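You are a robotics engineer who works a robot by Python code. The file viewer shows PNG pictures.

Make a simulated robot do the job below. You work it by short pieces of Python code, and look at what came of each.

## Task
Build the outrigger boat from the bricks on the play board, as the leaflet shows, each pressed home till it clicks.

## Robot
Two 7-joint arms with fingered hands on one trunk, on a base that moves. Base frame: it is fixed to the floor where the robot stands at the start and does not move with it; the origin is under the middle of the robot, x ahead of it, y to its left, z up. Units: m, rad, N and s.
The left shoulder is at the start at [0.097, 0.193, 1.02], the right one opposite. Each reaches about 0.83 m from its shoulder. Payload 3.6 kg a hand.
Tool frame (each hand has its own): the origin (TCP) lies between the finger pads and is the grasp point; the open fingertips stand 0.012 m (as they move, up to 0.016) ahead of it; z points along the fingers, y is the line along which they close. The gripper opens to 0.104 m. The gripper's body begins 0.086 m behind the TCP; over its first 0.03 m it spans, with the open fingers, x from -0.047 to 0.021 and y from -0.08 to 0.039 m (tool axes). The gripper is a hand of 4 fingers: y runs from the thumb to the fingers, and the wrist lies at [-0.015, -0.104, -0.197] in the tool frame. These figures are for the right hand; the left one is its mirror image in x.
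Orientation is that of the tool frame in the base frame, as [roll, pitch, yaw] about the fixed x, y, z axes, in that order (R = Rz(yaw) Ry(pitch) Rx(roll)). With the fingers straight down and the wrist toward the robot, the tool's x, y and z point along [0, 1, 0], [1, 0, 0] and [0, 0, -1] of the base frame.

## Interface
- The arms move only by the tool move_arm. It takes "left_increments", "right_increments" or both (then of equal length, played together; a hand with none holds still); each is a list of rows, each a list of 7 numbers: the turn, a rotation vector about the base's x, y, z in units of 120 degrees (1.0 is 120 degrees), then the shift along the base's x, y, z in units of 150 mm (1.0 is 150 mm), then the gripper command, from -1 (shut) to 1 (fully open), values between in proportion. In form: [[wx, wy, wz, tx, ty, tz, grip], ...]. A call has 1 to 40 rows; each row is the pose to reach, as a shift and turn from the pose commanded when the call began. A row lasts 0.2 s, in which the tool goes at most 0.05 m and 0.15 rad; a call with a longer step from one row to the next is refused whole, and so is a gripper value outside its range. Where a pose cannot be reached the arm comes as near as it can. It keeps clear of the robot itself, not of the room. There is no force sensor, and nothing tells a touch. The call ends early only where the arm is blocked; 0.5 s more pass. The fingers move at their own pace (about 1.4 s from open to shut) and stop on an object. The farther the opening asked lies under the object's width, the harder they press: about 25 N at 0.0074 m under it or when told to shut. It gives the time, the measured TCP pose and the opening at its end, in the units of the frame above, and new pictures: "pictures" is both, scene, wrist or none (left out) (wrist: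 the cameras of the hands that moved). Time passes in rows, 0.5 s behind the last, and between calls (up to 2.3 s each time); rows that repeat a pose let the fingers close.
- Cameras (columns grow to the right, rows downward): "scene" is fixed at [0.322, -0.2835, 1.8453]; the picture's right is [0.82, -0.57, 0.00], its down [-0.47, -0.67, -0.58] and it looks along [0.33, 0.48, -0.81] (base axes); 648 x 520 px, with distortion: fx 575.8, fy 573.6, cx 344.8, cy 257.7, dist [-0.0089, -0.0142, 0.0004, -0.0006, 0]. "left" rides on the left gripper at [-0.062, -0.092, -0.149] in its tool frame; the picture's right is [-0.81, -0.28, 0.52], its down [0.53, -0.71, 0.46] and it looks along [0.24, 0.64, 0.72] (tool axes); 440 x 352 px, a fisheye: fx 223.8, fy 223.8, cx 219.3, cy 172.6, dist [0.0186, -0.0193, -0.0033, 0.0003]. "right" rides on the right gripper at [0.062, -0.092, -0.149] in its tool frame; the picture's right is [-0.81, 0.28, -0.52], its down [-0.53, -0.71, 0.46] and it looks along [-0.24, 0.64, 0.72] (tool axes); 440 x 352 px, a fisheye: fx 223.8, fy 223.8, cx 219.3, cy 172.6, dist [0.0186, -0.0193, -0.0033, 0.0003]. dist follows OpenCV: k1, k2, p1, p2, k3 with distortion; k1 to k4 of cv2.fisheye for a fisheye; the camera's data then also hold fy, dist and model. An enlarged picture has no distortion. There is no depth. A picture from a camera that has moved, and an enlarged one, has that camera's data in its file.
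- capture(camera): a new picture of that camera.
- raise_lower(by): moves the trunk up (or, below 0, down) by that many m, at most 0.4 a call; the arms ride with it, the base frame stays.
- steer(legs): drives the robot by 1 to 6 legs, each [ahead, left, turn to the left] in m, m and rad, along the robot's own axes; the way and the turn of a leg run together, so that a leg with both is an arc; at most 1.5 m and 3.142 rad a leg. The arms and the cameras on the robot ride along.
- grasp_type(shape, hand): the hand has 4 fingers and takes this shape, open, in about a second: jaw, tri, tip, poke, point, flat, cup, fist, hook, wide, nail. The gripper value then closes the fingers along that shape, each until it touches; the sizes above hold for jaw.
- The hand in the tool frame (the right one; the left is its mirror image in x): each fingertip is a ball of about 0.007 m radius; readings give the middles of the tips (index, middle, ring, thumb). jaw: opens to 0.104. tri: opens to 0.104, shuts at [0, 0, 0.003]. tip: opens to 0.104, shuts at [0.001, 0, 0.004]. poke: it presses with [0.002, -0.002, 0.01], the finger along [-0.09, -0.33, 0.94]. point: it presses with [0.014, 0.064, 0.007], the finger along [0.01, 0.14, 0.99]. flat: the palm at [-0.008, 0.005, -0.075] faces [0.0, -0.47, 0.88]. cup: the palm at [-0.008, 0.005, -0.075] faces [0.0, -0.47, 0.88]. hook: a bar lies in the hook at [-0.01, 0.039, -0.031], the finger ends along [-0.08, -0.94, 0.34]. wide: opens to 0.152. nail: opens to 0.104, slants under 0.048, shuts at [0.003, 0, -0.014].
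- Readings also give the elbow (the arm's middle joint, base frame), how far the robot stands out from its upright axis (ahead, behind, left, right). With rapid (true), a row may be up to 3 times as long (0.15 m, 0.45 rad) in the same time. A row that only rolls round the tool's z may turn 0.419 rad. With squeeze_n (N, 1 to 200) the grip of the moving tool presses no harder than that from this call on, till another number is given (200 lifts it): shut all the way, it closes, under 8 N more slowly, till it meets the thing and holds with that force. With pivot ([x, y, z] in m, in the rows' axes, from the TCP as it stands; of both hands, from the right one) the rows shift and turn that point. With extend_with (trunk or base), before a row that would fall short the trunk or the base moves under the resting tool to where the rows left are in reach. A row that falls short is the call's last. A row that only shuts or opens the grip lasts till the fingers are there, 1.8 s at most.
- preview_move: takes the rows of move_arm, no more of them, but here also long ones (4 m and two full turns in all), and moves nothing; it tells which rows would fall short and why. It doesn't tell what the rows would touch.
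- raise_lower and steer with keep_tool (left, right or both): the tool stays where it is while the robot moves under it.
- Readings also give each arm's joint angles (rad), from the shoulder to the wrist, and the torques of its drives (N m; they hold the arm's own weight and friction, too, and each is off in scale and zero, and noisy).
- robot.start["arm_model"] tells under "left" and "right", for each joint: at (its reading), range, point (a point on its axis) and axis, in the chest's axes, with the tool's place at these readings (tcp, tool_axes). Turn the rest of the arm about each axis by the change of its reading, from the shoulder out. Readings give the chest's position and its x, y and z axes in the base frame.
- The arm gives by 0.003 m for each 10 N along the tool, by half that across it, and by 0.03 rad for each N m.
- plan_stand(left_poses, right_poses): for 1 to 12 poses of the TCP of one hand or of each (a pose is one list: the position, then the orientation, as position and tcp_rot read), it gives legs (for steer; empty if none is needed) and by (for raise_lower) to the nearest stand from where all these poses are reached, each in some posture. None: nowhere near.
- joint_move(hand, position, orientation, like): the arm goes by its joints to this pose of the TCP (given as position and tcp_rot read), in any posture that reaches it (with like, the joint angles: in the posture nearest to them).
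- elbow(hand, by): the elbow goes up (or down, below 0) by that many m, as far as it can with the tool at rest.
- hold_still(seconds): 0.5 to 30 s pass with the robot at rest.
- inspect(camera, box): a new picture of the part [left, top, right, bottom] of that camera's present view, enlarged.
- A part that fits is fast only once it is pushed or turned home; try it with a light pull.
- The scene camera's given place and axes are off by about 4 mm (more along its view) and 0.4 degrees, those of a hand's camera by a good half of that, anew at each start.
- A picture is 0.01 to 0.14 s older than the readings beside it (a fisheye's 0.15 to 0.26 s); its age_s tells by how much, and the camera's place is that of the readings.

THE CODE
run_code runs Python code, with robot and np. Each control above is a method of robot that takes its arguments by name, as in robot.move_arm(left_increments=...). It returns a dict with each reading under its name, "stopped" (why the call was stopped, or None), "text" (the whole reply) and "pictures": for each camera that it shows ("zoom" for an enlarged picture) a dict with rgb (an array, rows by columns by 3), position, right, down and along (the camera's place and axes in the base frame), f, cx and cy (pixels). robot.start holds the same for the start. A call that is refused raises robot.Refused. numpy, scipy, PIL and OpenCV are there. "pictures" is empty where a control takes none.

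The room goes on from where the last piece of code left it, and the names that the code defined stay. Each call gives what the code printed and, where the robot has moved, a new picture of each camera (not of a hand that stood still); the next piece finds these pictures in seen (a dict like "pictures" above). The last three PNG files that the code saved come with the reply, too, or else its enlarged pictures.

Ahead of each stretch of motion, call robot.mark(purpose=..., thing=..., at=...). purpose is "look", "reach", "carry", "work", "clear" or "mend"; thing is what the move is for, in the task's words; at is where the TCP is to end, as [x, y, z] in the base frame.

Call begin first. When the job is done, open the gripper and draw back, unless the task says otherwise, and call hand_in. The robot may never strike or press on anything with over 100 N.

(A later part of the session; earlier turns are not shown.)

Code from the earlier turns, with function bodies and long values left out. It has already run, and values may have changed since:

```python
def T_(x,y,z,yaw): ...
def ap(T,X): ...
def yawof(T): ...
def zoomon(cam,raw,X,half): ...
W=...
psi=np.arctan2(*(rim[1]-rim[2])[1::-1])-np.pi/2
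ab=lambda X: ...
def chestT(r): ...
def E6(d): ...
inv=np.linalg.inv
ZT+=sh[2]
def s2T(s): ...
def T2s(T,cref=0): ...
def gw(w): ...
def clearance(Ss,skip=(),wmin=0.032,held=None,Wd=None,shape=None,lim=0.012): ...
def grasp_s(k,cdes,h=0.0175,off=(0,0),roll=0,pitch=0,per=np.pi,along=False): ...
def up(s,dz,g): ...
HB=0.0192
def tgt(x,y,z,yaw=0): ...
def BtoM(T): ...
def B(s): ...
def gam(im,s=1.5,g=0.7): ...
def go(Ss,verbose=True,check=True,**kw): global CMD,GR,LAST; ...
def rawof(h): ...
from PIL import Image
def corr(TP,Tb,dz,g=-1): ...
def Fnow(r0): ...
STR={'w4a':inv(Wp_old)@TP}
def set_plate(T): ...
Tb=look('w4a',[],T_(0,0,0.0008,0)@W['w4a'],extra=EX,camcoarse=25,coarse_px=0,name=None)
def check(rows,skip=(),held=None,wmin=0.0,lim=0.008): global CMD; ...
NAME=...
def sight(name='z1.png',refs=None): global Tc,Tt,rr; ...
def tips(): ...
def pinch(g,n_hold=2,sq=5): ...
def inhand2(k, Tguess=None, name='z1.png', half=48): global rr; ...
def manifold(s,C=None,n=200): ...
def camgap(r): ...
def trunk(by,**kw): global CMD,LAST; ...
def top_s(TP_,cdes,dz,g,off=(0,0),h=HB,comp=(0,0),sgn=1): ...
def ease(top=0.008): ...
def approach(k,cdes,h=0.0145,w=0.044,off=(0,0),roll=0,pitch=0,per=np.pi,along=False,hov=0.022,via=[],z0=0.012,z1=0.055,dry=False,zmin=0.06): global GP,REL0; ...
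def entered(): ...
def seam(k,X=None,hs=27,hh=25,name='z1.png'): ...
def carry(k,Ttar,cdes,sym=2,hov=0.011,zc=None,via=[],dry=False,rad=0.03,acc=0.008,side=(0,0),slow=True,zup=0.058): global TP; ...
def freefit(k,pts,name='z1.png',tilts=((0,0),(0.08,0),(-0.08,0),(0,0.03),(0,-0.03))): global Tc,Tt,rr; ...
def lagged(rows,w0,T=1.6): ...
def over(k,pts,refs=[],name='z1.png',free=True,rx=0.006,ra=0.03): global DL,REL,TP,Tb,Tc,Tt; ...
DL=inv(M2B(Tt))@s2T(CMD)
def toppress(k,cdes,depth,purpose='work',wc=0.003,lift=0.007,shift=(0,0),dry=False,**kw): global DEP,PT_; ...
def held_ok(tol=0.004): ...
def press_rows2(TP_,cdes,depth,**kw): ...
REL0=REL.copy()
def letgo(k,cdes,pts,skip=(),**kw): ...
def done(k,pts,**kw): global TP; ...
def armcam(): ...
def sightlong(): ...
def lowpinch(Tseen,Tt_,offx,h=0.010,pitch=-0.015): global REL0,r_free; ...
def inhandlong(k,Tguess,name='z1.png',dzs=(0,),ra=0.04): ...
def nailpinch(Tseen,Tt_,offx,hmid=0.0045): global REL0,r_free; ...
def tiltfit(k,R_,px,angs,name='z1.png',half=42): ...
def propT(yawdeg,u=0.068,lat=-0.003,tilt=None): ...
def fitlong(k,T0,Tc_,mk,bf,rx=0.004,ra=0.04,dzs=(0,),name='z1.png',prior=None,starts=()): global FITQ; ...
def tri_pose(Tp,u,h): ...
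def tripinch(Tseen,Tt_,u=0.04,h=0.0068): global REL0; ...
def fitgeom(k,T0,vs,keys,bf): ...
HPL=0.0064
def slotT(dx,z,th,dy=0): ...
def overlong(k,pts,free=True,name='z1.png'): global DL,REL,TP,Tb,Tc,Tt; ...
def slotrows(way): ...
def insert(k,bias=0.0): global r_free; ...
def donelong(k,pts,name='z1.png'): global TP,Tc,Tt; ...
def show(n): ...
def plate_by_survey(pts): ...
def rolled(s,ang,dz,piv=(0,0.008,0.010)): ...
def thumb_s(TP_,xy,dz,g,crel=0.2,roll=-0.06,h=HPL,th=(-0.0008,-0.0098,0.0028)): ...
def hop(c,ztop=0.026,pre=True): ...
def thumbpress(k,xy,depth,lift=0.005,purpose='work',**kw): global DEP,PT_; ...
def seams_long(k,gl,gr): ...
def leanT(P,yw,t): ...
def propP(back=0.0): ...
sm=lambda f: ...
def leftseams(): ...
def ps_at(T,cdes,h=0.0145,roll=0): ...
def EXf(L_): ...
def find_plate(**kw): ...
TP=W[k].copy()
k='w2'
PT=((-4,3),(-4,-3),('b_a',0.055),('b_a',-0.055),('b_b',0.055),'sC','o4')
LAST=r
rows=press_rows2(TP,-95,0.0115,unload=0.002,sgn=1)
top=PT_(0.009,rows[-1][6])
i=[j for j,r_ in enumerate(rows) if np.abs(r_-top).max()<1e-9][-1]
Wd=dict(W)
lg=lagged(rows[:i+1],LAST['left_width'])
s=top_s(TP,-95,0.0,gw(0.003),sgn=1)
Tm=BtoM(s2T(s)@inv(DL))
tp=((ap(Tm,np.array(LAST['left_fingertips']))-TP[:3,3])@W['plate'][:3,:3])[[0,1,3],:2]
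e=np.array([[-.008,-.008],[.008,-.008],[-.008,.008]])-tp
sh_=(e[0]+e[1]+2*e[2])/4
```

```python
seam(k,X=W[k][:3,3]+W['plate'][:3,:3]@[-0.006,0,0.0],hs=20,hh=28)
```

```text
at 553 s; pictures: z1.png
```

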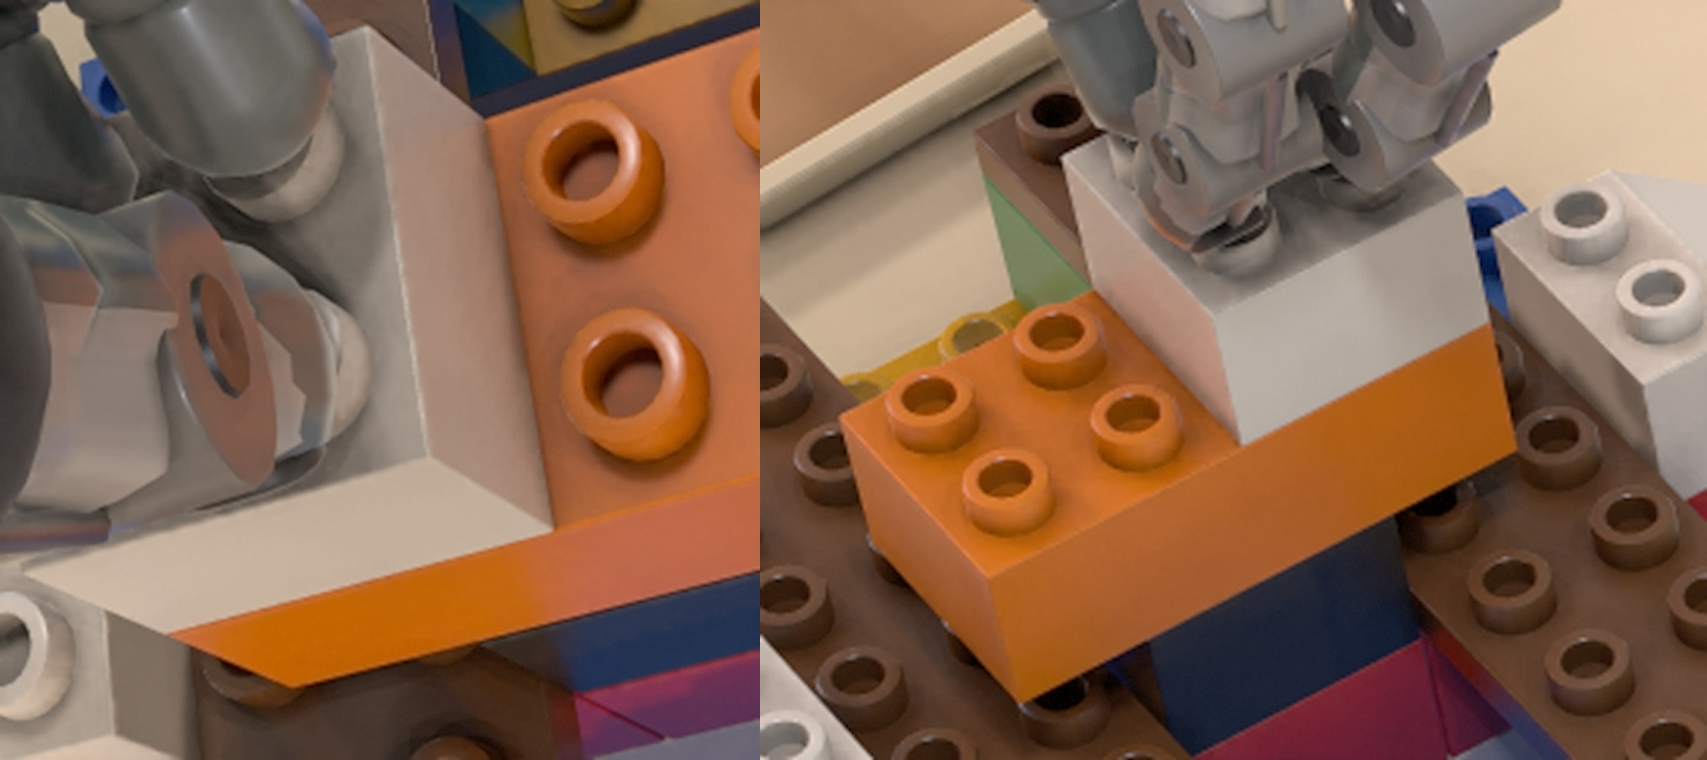

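```python
ease(top=0.012); TP=W[k].copy(); T=freefit(k,PT,name=None); seam(k,X=W[k][:3,3]+W['plate'][:3,:3]@[-0.006,0,0.0],hs=20,hh=28)
def report2(s,C,tag):
    Q,mg,el,cg=manifold(s,C,n=250); ok=(Q[:,5]<0)&(Q[:,4]>0)&(mg>0.05); o=np.where(ok)[0]; o=o[np.argsort(el[o,2])]
    print(tag,' | '.join('el %.2f q1 %.1f q3 %.1f mg %.2f gap %.3f'%(el[i,2],Q[i,0],Q[i,2],mg[i],cg[i]) for i in (o[np.linspace(0,len(o)-1,6).astype(int)] if len(o) else [])))
C=chestT(LAST); Ch=T_(-0.008,0,0.05,0)@C
for nm,s in(('sB pick',grasp_s('sB',-57,0.0128)),('sB pl',ps_at(tgt(-1,0,4),-95,h=0.03)),('sO pick',grasp_s('sO',-5,0.0128,roll=-0.15)),('sO pl',ps_at(tgt(1,0,5),85,h=0.035,roll=-0.15))):
    report2(B(np.r_[s,0]),C,nm+' now'); report2(B(np.r_[s,0]),Ch,nm+' +5')
```

```text
n 7 err [-0.5  0.8  1.7 -1.   0.6 -3.4] w 0.0038 stop None q [-0.72, 1.65, 1.15, 1.1, 2.28, -1.45, -1.54] el z 1.1525
[[-8.1, 8.9, 4.3], [9.1, 8.7, 3.7], [0.4, -10.1, 3.2]]
plate moved [-1.   3.5 12.5] score 1.23
survey med 0.3 1242 vs pred [ 1.2 -0.2  0.2 -3.5 -7.  -7.7]
plate shift [ -0.1  -0.1 -10.6]
plate [[0.7504 0.6105]] -4.8
survey med 0.28 1249 vs pred [ 0.7  0.8 -0.   2.9 -2.7 -0.3]
w2 FREE [ 0.  -0.8  0.5 20.4 -7.4 -4.4] 63 75 tips(plate axes) [[-10.0, -8.2, 41.1], [6.7, -4.2, 41.8], [-6.0, 12.2, 42.2]]
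sB pick now el 0.89 q1 1.0 q3 0.2 mg 0.35 gap 0.064 | el 0.91 q1 1.1 q3 0.6 mg 0.15 gap 0.044 | el 0.97 q1 1.2 q3 -0.6 mg 0.83 gap 0.090 | el 1.05 q1 1.5 q3 -1.2 mg 0.89 gap 0.092 | el 1.16 q1 -0.9 q3 0.9 mg 0.26 gap 0.092 | el 1.23 q1 -0.6 q3 0.4 mg 0.05 gap 0.092
sB pick +5 el 0.93 q1 1.0 q3 0.2 mg 0.49 gap 0.069 | el 0.94 q1 1.0 q3 0.4 mg 0.30 gap 0.059 | el 0.98 q1 1.1 q3 -0.4 mg 0.85 gap 0.089 | el 1.05 q1 1.3 q3 -1.0 mg 1.01 gap 0.092 | el 1.14 q1 1.9 q3 -1.8 mg 0.76 gap 0.092 | el 1.22 q1 -0.9 q3 0.6 mg 0.09 gap 0.092
sB pl now el 1.05 q1 0.9 q3 0.2 mg 0.06 gap 0.032 | el 1.10 q1 0.9 q3 -0.2 mg 0.26 gap 0.043 | el 1.12 q1 1.1 q3 -0.5 mg 0.35 gap 0.049 | el 1.14 q1 2.1 q3 -1.7 mg 0.44 gap 0.055 | el 1.16 q1 -0.5 q3 0.8 mg 0.47 gap 0.058 | el 1.21 q1 -0.0 q3 0.0 mg 0.17 gap 0.070
sB pl +5 el 1.07 q1 0.9 q3 0.2 mg 0.05 gap 0.039 | el 1.12 q1 0.9 q3 -0.2 mg 0.28 gap 0.049 | el 1.16 q1 1.3 q3 -0.9 mg 0.46 gap 0.060 | el 1.19 q1 2.0 q3 -1.8 mg 0.51 gap 0.065 | el 1.21 q1 -0.6 q3 0.6 mg 0.30 gap 0.071 | el 1.24 q1 -0.4 q3 0.2 mg 0.06 gap 0.077
sO pick now el 0.99 q1 1.2 q3 0.6 mg 0.70 gap 0.082 | el 1.00 q1 1.1 q3 0.2 mg 0.78 gap 0.087 | el 1.03 q1 1.1 q3 -0.3 mg 0.78 gap 0.091 | el 1.06 q1 1.3 q3 -0.7 mg 0.78 gap 0.092 | el 1.11 q1 1.8 q3 -1.8 mg 0.64 gap 0.092 | el 1.14 q1 -0.9 q3 0.7 mg 0.08 gap 0.092
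sO pick +5 el 1.05 q1 1.3 q3 0.6 mg 0.51 gap 0.086 | el 1.05 q1 1.2 q3 0.2 mg 0.51 gap 0.088 | el 1.07 q1 1.2 q3 -0.2 mg 0.51 gap 0.090 | el 1.09 q1 1.3 q3 -0.7 mg 0.51 gap 0.091 | el 1.11 q1 1.5 q3 -1.3 mg 0.51 gap 0.091 | el 1.13 q1 1.8 q3 -2.1 mg 0.07 gap 0.091
sO pl now el 1.10 q1 1.0 q3 -0.4 mg 0.09 gap 0.092 | el 1.14 q1 2.0 q3 -1.5 mg 0.20 gap 0.092 | el 1.16 q1 2.5 q3 -2.0 mg 0.23 gap 0.092 | el 1.18 q1 -0.1 q3 0.5 mg 0.31 gap 0.092 | el 1.25 q1 0.2 q3 0.0 mg 0.56 gap 0.092 | el 1.35 q1 0.0 q3 -0.3 mg 0.09 gap 0.092
sO pl +5 el 1.10 q1 0.8 q3 -0.2 mg 0.09 gap 0.092 | el 1.16 q1 1.2 q3 -0.7 mg 0.23 gap 0.092 | el 1.19 q1 1.9 q3 -1.5 mg 0.32 gap 0.092 | el 1.20 q1 -0.7 q3 1.0 mg 0.37 gap 0.092 | el 1.24 q1 -0.2 q3 0.4 mg 0.48 gap 0.092 | el 1.35 q1 2.7 q3 2.4 mg 0.13 gap 0.092
at 555 s; pictures: scene, left, z2.png, z1.png
```

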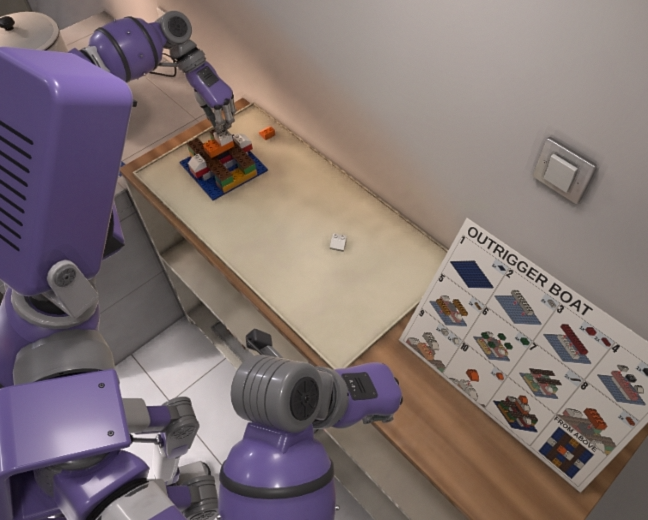

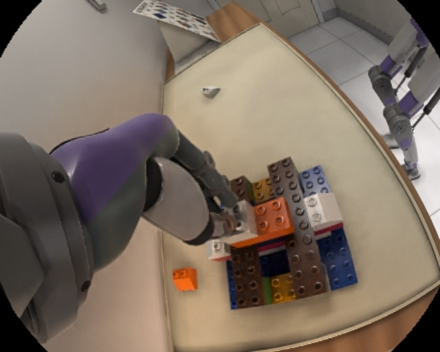

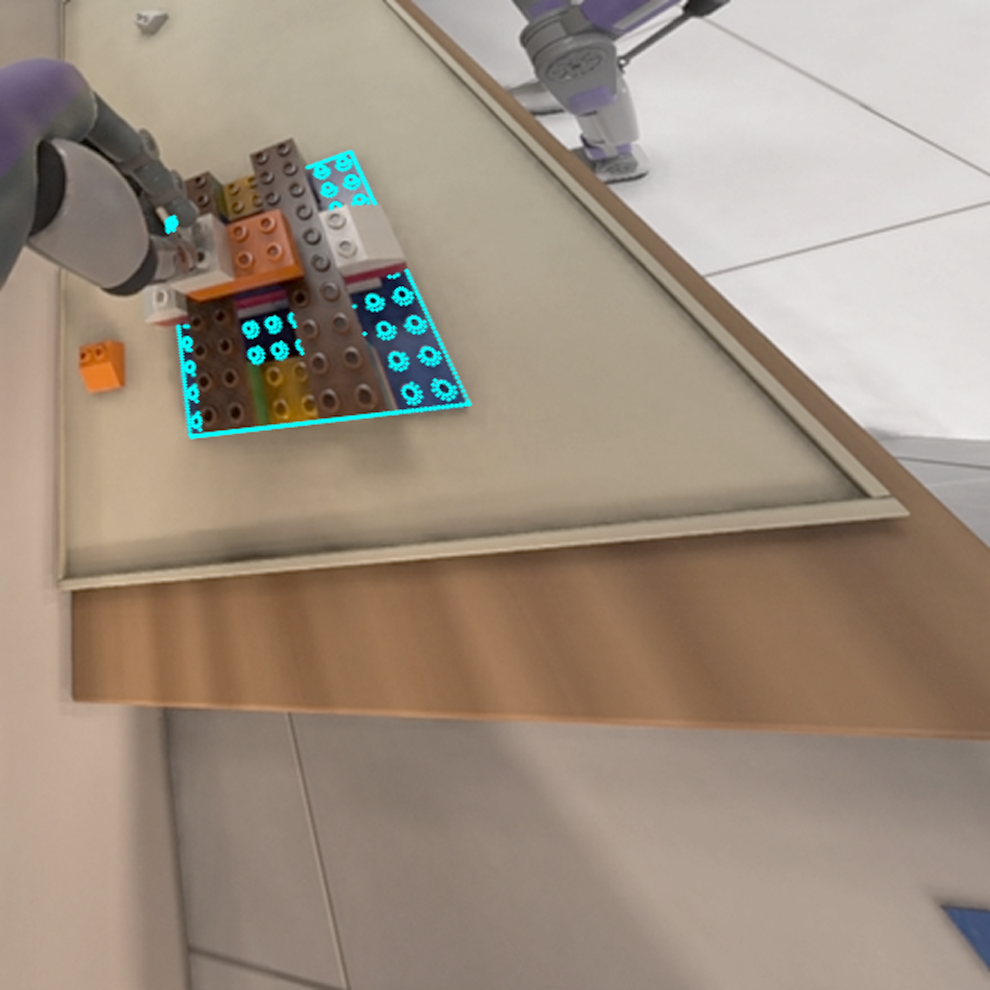

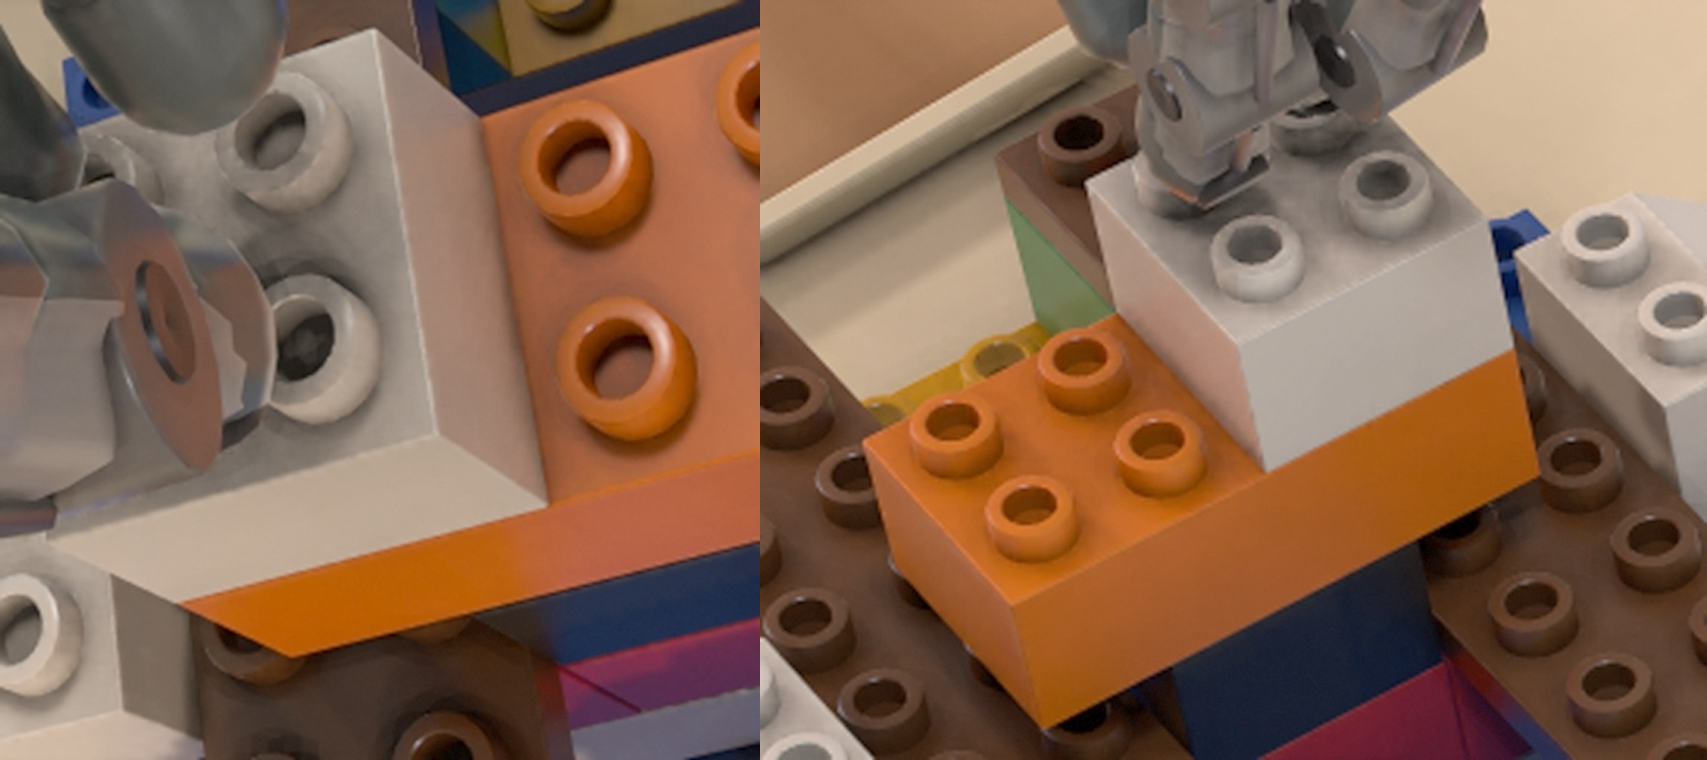

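```python
T=freefit('o4',PT[:-1],name='z2.png',tilts=((0,0),(0.025,0),(-0.025,0)))
T=freefit('w2',PT[:-1],name=None,tilts=((0,0),(0.025,0),(-0.025,0)))
Rp=W['plate'][:3,:3]; p=zoomon('left',rawof('left'),W['o4'][:3,3]+Rp@[-0.004,0.016,0],18); Image.fromarray(gam(p['rgb'],1.6)).resize((1100,1100),Image.LANCZOS).save('z1.png')
```

```text
survey med 0.27 1122 vs pred [ 0.6  0.7  0.   2.5 -2.3 -0.3]
o4 FREE [ 0.1 -0.6  0.2 16.6 -0.  -4.9] 124 159 tips(plate axes) [[6.0, -8.2, 60.3], [22.7, -4.2, 61.0], [10.1, 12.2, 61.4]]
survey med 0.27 1123 vs pred [ 0.6  0.7  0.   2.5 -2.3 -0.3]
w2 FREE [ 0.1 -0.8  0.3 21.6 -6.6 -4.5] 63 75 tips(plate axes) [[-10.0, -8.2, 41.1], [6.7, -4.2, 41.8], [-5.9, 12.2, 42.2]]
at 555 s; pictures: z2.png, z1.png
```

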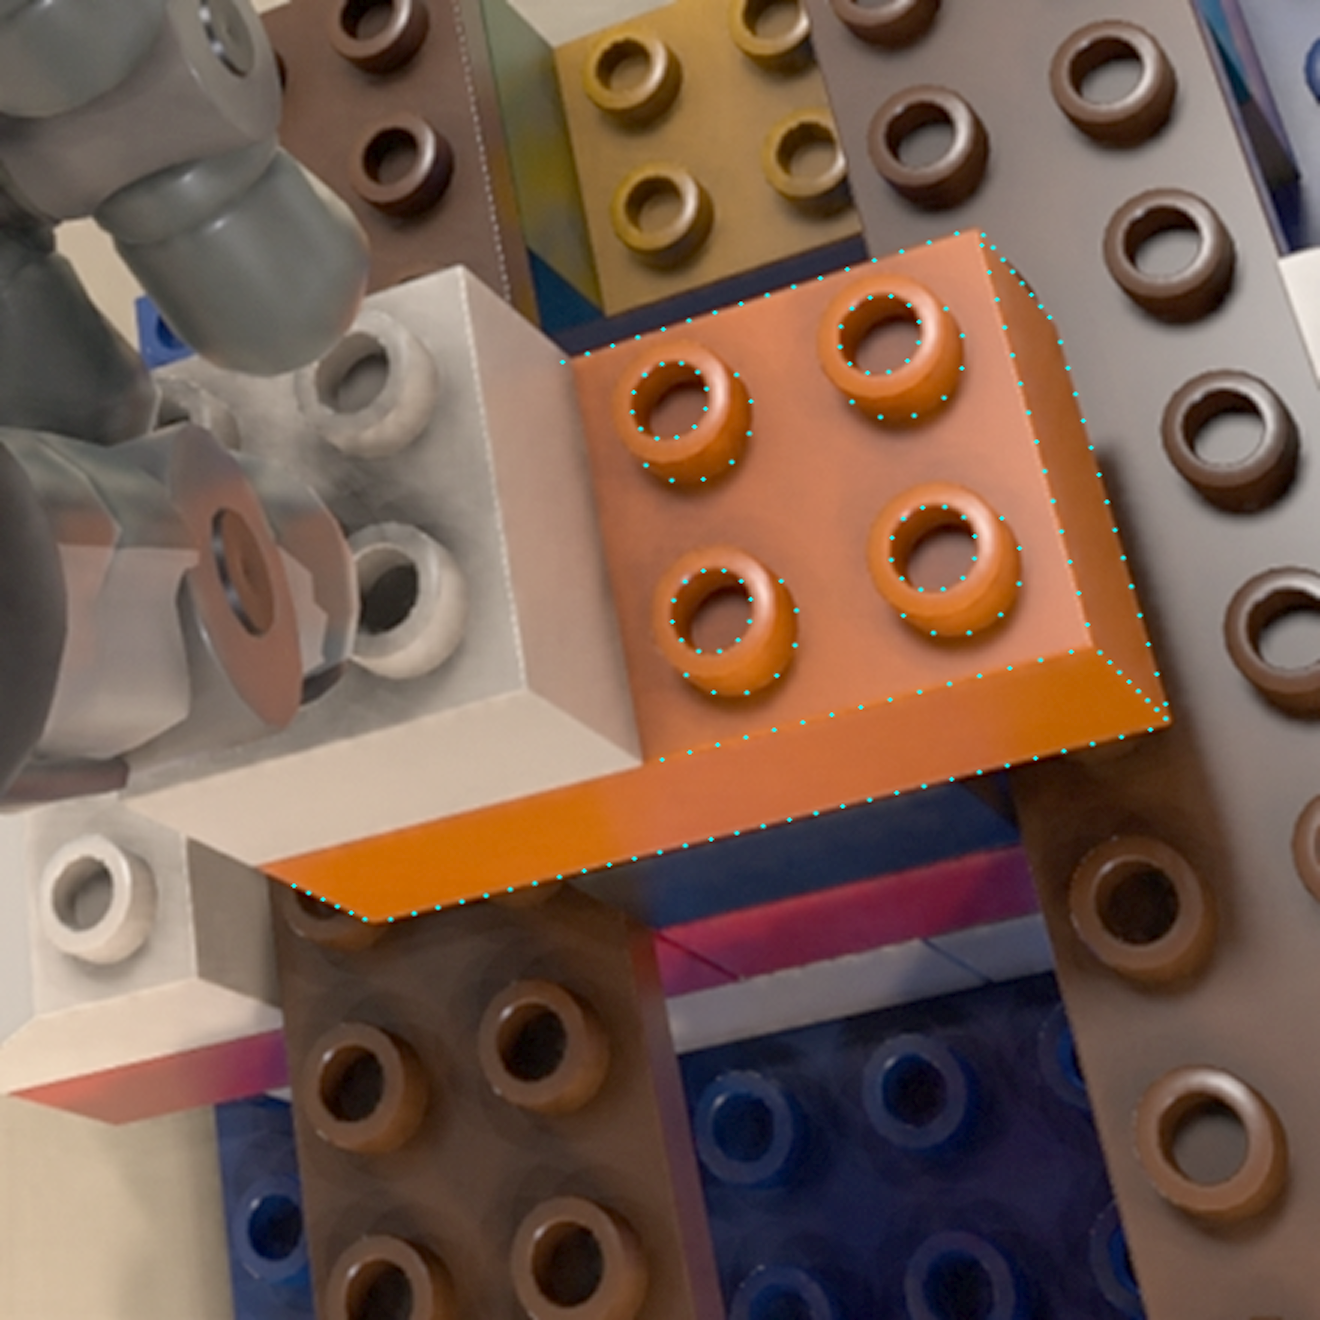

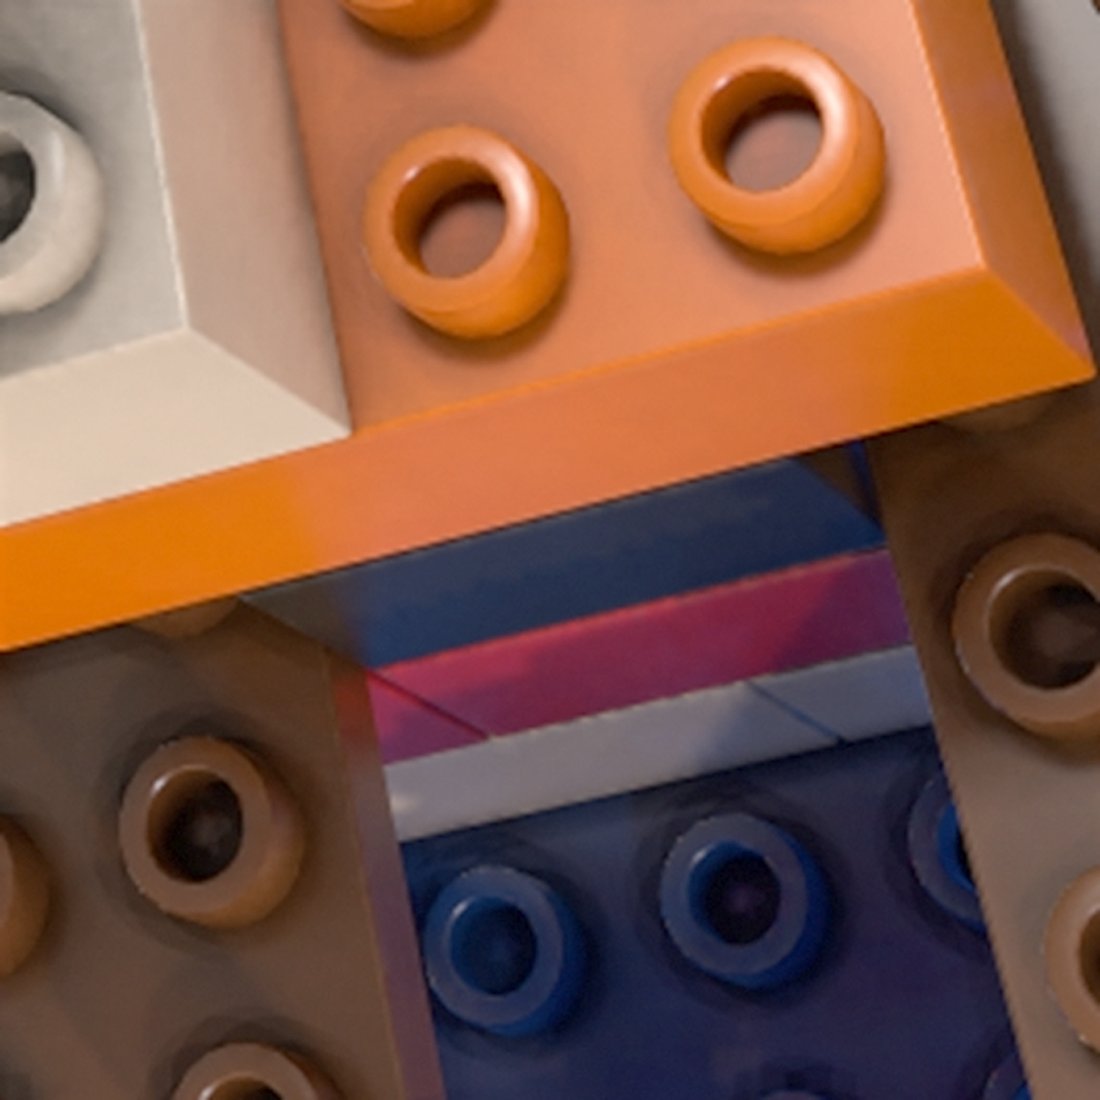

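```python
STR0={j:v.copy() for j,v in STR.items()}
pv=T_(0,-0.0157,HPL+2*HB,0); LEAN=pv@E6(np.array([0,0,0,0.019,0,0]))@inv(pv)
for j in('k2','o4','w2'): STR[j]=LEAN@STR0[j]
set_plate(W['plate'])
k='sB'; gm=grasp_s(k,-57,0.0128,(-0.0045,0))
robot.mark(purpose='reach',thing=NAME[k],at=[float(v) for v in B(gm)[:3]])
trunk(0.04); print(np.round(LAST['left_joint angles'],2),LAST['left_elbow'])
rows=approach(k,-57,h=0.0128,off=(-0.0045,0),z0=0.0,z1=0.065,dry=True); print(check([up(B(np.r_[gm,0]),0,gw(0.044))])[2][:80])
print(np.degrees(yawof(W[k])-psi))
```

```text
left tool moved [ 0.3  0.6 37.6] right [-1.6 -0.1 39.1] None took 1.1
err [-0.2  1.4 -0.7 -1.   0.6 -1.4]
[-0.4   1.72  0.64  1.06  2.42 -1.4  -1.6 ] [0.3711, 0.7322, 1.2127]
c -57 18 {'sB': 5.8} every row is in reach
every row is in reach
-147.17989391181652
at 556 s; pictures: scene, right, left
```

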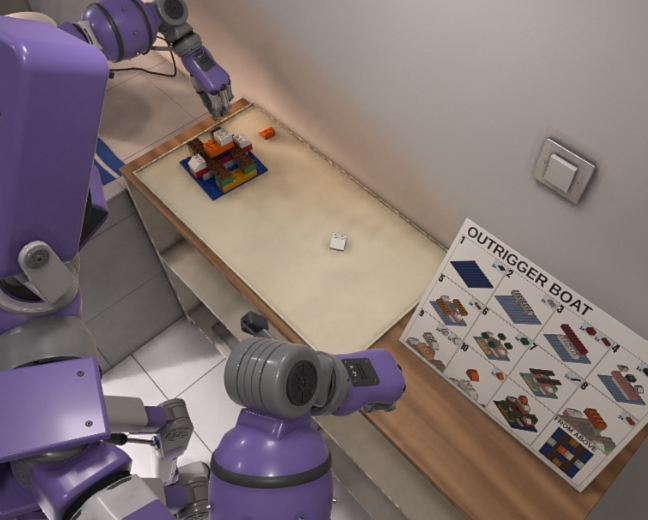

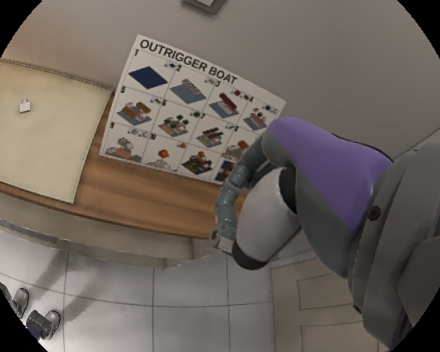

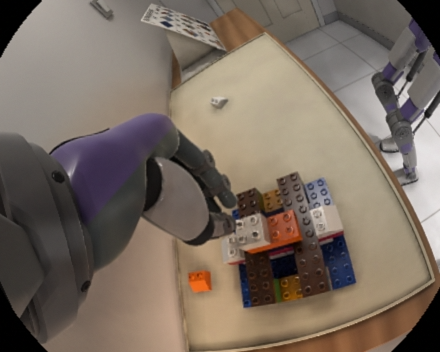

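```python
approach(k,-57,h=0.0128,off=(-0.0045,0),z0=0.0,z1=0.065); print('camgap',camgap(LAST).round(3),tips())
g=sight(); print(check([np.r_[g,gw(0.044)]]))
```

```text
c -57 18 {'sB': 5.8} every row is in reach
n 17 err [ 0.3  0.1 -0.8 -5.1 -0.2 -3.5] w 0.0438 stop None q [-0.81, 2.49, 0.52, 1.54, 2.31, -0.12, -0.39] el z 1.2418
camgap 0.092 [[-9.1, 28.5, 3.7], [8.5, 29.4, 4.1], [0.1, -30.2, 2.9]]
sB seen vs model [-0.9 -1.  -1.7  9.7 -0.6 -3.6] med 0.19 115
grasp vs plan [-0.   1.4 -1.7 -3.6  0.   0. ]
(1, {'sB': 5.2}, 'every row is in reach')
at 560 s; pictures: scene, left, z1.png
```

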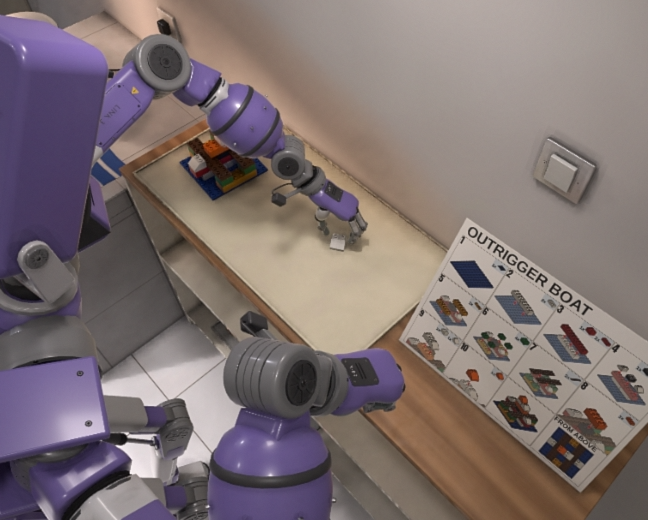

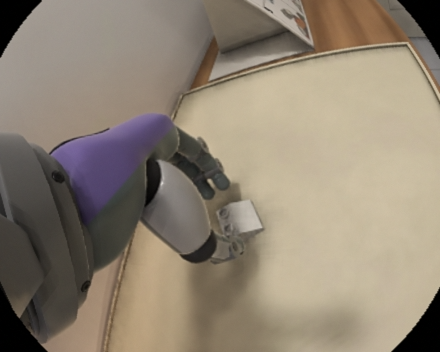

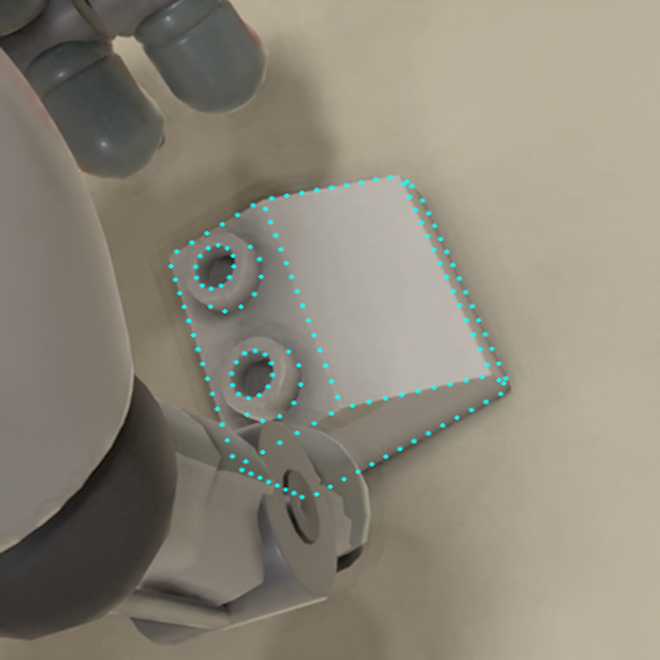

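```python
g[2]+=0.0007
pinch(g,n_hold=4); REL=inhand2(k,REL0); print(held_ok(),LAST['left_width'])
Tgt=W['plate']@LEAN@inv(W['plate'])@tgt(-1,0,4,np.pi)
rows=carry(k,Tgt,-95,sym=1,zup=0.07,zc=0.135,hov=0.028,side=(-0.002,0),dry=True)
print([round(float(s[2]-ZT),3) for s in rows]); print([round(float(ab(s[:3])[0][1]),3) for s in rows])
```

```text
n 9 err [ 1.1 -0.5 -0.7 -1.5 -0.2 -3.5] w 0.0284 stop None q [-0.88, 2.48, 0.56, 1.5, 2.29, -0.1, -0.41] el z 1.2216
took 3.2 tips [[-7.6, 19.6, 3.8], [7.5, 19.8, 3.7], [-0.5, -22.9, 2.5]]
sB in hand vs guess [ 0.8 -0.6  2.6  5.7  0.3 44.1] med 0.40 62 94 tips [[3.2, 20.1, 8.3], [-11.9, 21.0, 8.3], [-5.8, -22.0, 9.8]] z 0.1
True 0.0284
c -97 tilt [-1. 25.] 20 {'w2': 7.3} every row is in reach
[0.014, 0.019, 0.029, 0.047, 0.069, 0.078, 0.085, 0.092, 0.1, 0.107, 0.114, 0.12, 0.124, 0.128, 0.131, 0.132, 0.127, 0.123, 0.123, 0.123]
[0.238, 0.238, 0.238, 0.238, 0.249, 0.282, 0.322, 0.367, 0.411, 0.453, 0.49, 0.522, 0.55, 0.573, 0.591, 0.605, 0.611, 0.611, 0.611, 0.611]
at 563 s; pictures: scene, left, z1.png
```

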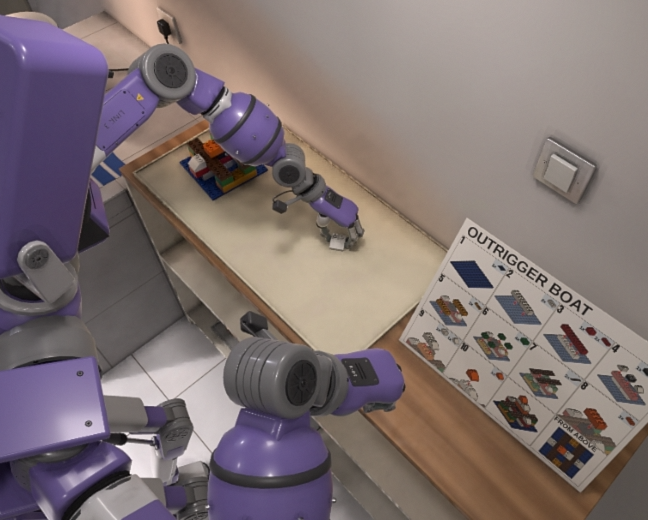

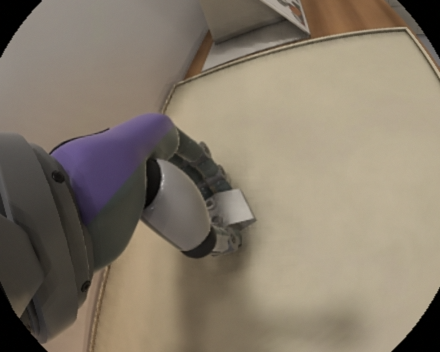

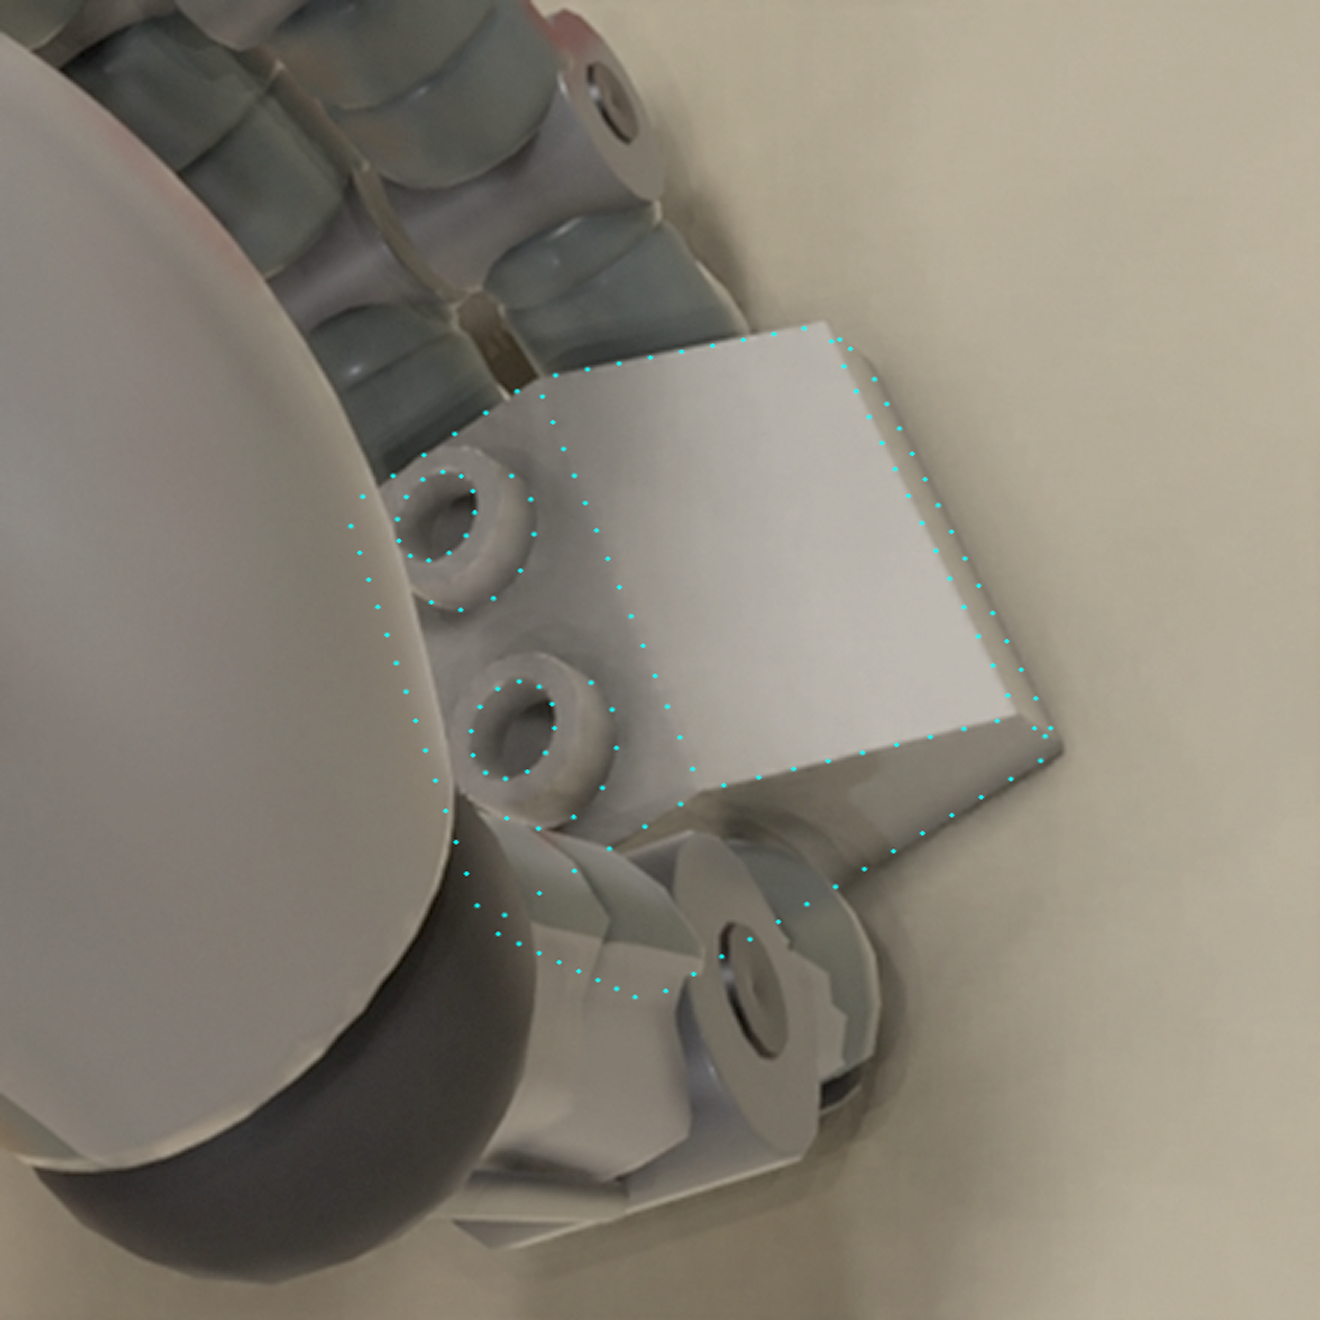

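```python
PT=((-4,3),(-4,-3),('b_a',0.055),('b_a',-0.055),('b_b',0.055),'sC')
carry(k,Tgt,-95,sym=1,zup=0.07,zc=0.137,hov=0.0125,side=(-0.0035,0)); print('camgap',camgap(LAST).round(3),tips())
over(k,PT)
```

```text
c -97 tilt [-1. 25.] 21 {'w2': 2.2} every row is in reach
n 21 err [-0.1  0.7  0.1 -3.6 -2.9  0.8] w 0.0256 stop None q [-0.73, 1.75, 0.79, 1.04, 2.46, -1.43, -1.91] el z 1.1983
camgap 0.069 [[-8.0, 20.0, 3.5], [7.5, 19.8, 3.7], [-0.5, -22.9, 2.5]]
sB in hand vs guess [  0.1  -0.6  -0.2  -3.6  10.1 -15.9] med 0.27 74 96 tips [[3.1, 21.0, 8.9], [-12.4, 21.3, 8.5], [-5.6, -21.6, 9.9]] z 95.3
plate moved [ 1.  -2.5  5. ] score 1.25
survey med 0.27 1053 vs pred [-0.  -0.7  0.4 -3.2 -4.  -4.8]
plate shift [-0.6  0.5 -6.9]
survey med 0.27 1065 vs pred [ 0.2 -0.1 -0.1 -0.1 -0.7  0.5]
OFF [ -3.9   4.   12.1   3.7  -6.5 -18. ]
at 567 s; pictures: scene, left, z1.png, z2.png
```

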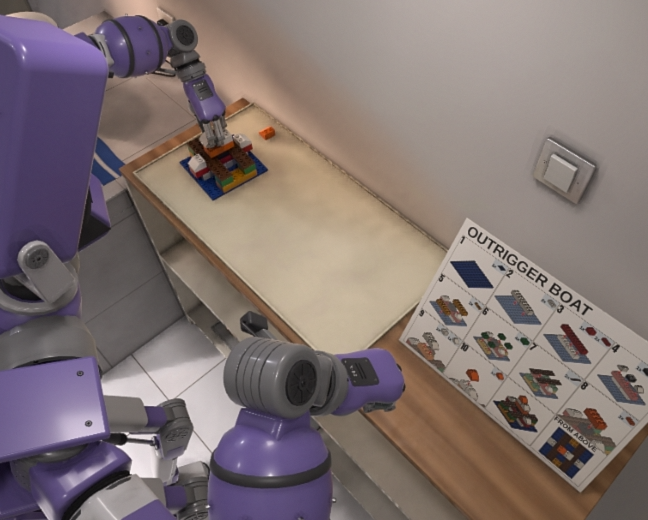

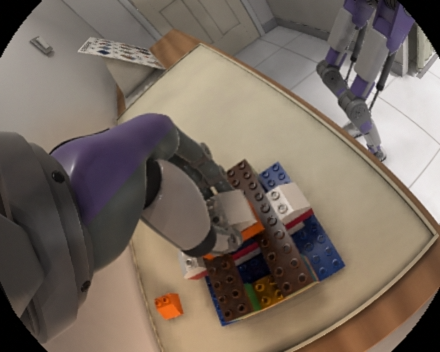

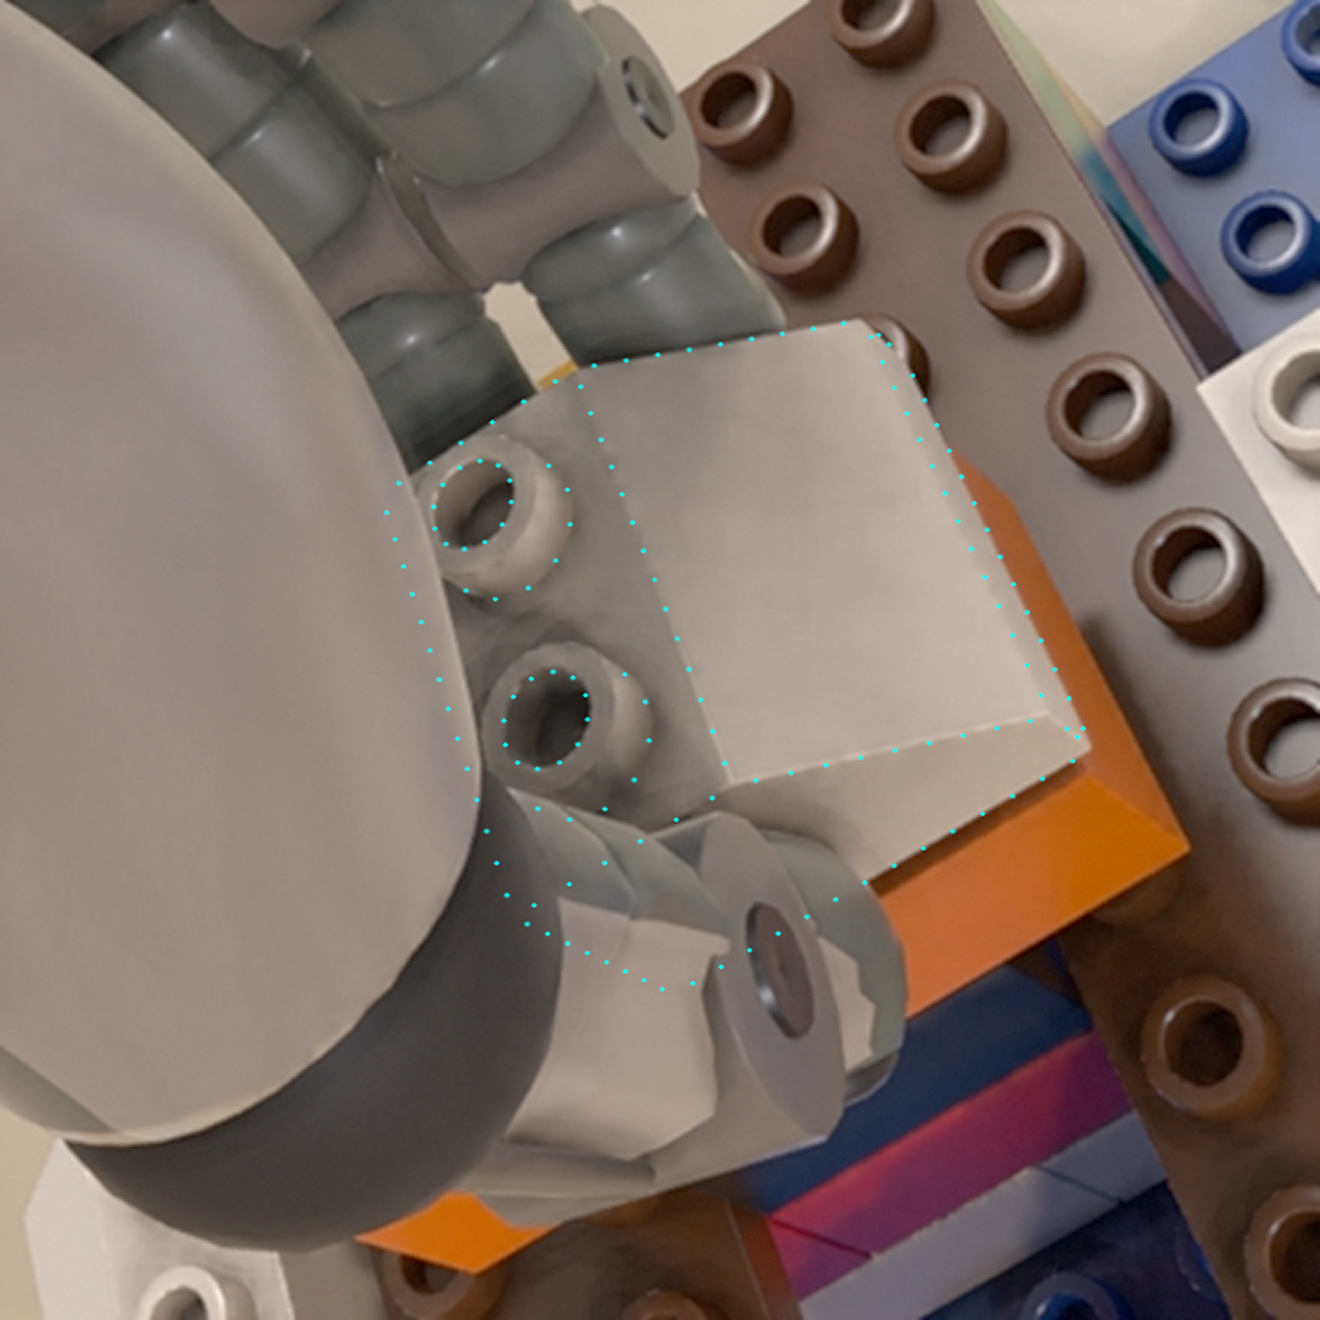

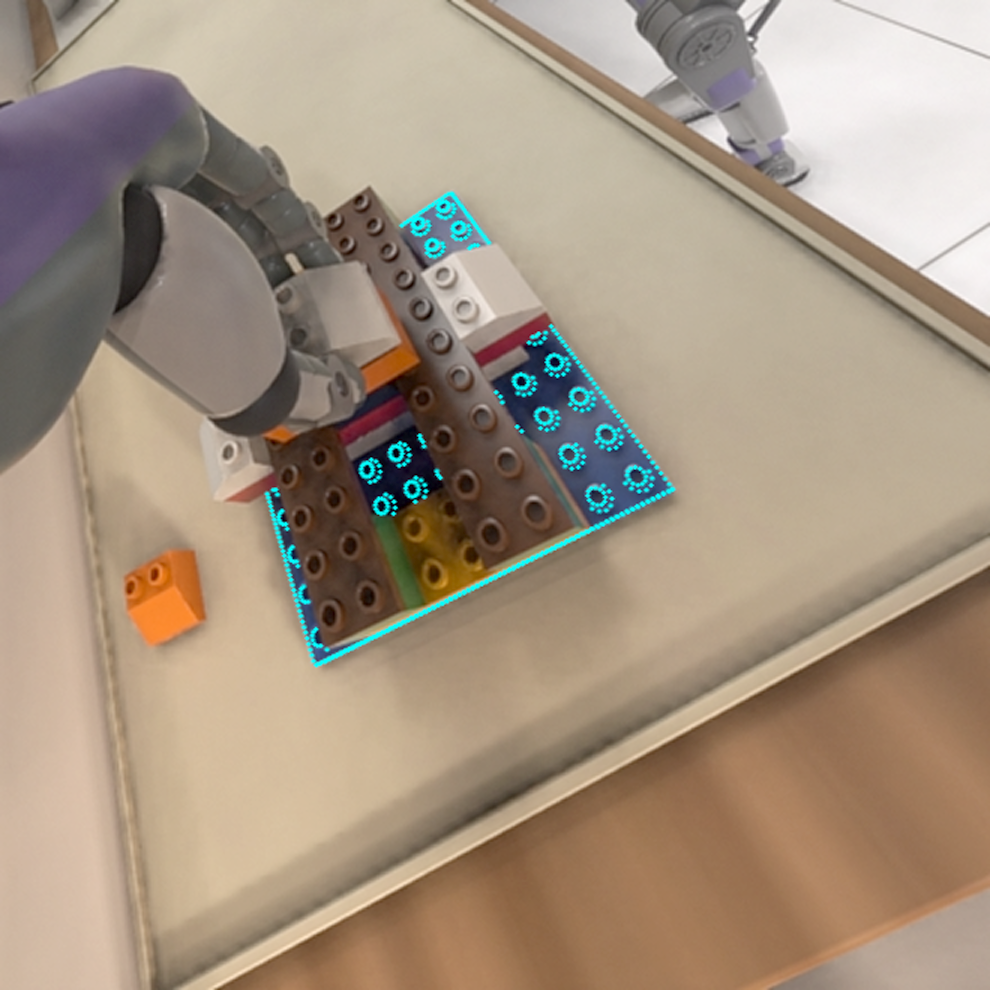

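```python
r_free=LAST; s=corr(TP,Tb,0); ex=np.r_[W['plate'][:3,0],0,0,0,0]
rows=[up(s,z,-1)+ex*dx for z,dx in((0.0115,-0.003),(0.010,-0.0013),(0.008,-0.0003),(0.006,-0.0001),(0.004,0),(0.002,0),(0.001,0),(0.001,0),(0.001,0))]
robot.mark(purpose='carry',thing=NAME[k],at=[float(v) for v in s[:3]])
go(rows); print('F',Fnow(r_free),tips()); over(k,PT,free=False); print(entered())
```

```text
n 9 err [ 0.3  1.   1.6 -0.6  1.5  1.8] w 0.0256 stop None q [-0.78, 1.77, 0.78, 1.02, 2.5, -1.39, -1.92] el z 1.1955
F [ 0.2 -0.1  2.1] [[-8.0, 20.0, 3.5], [8.1, 19.2, 3.4], [-0.5, -22.9, 2.5]]
sB in hand vs guess [  0.1  -0.2   1.    2.  -27.4  -7.9] med 0.21 76 94 tips [[3.1, 21.3, 7.7], [-13.0, 20.9, 8.1], [-5.3, -21.4, 9.1]] z 86.6
survey med 0.31 1058 vs pred [ 0.6 -0.2 -0.2  1.8 -1.1  0.7]
OFF [-0.1 -0.1  3.4 -3.3 22.7 -6.1]
along the view [-0.1 -0.1  3.5]
True
at 569 s; pictures: scene, left, z1.png
```

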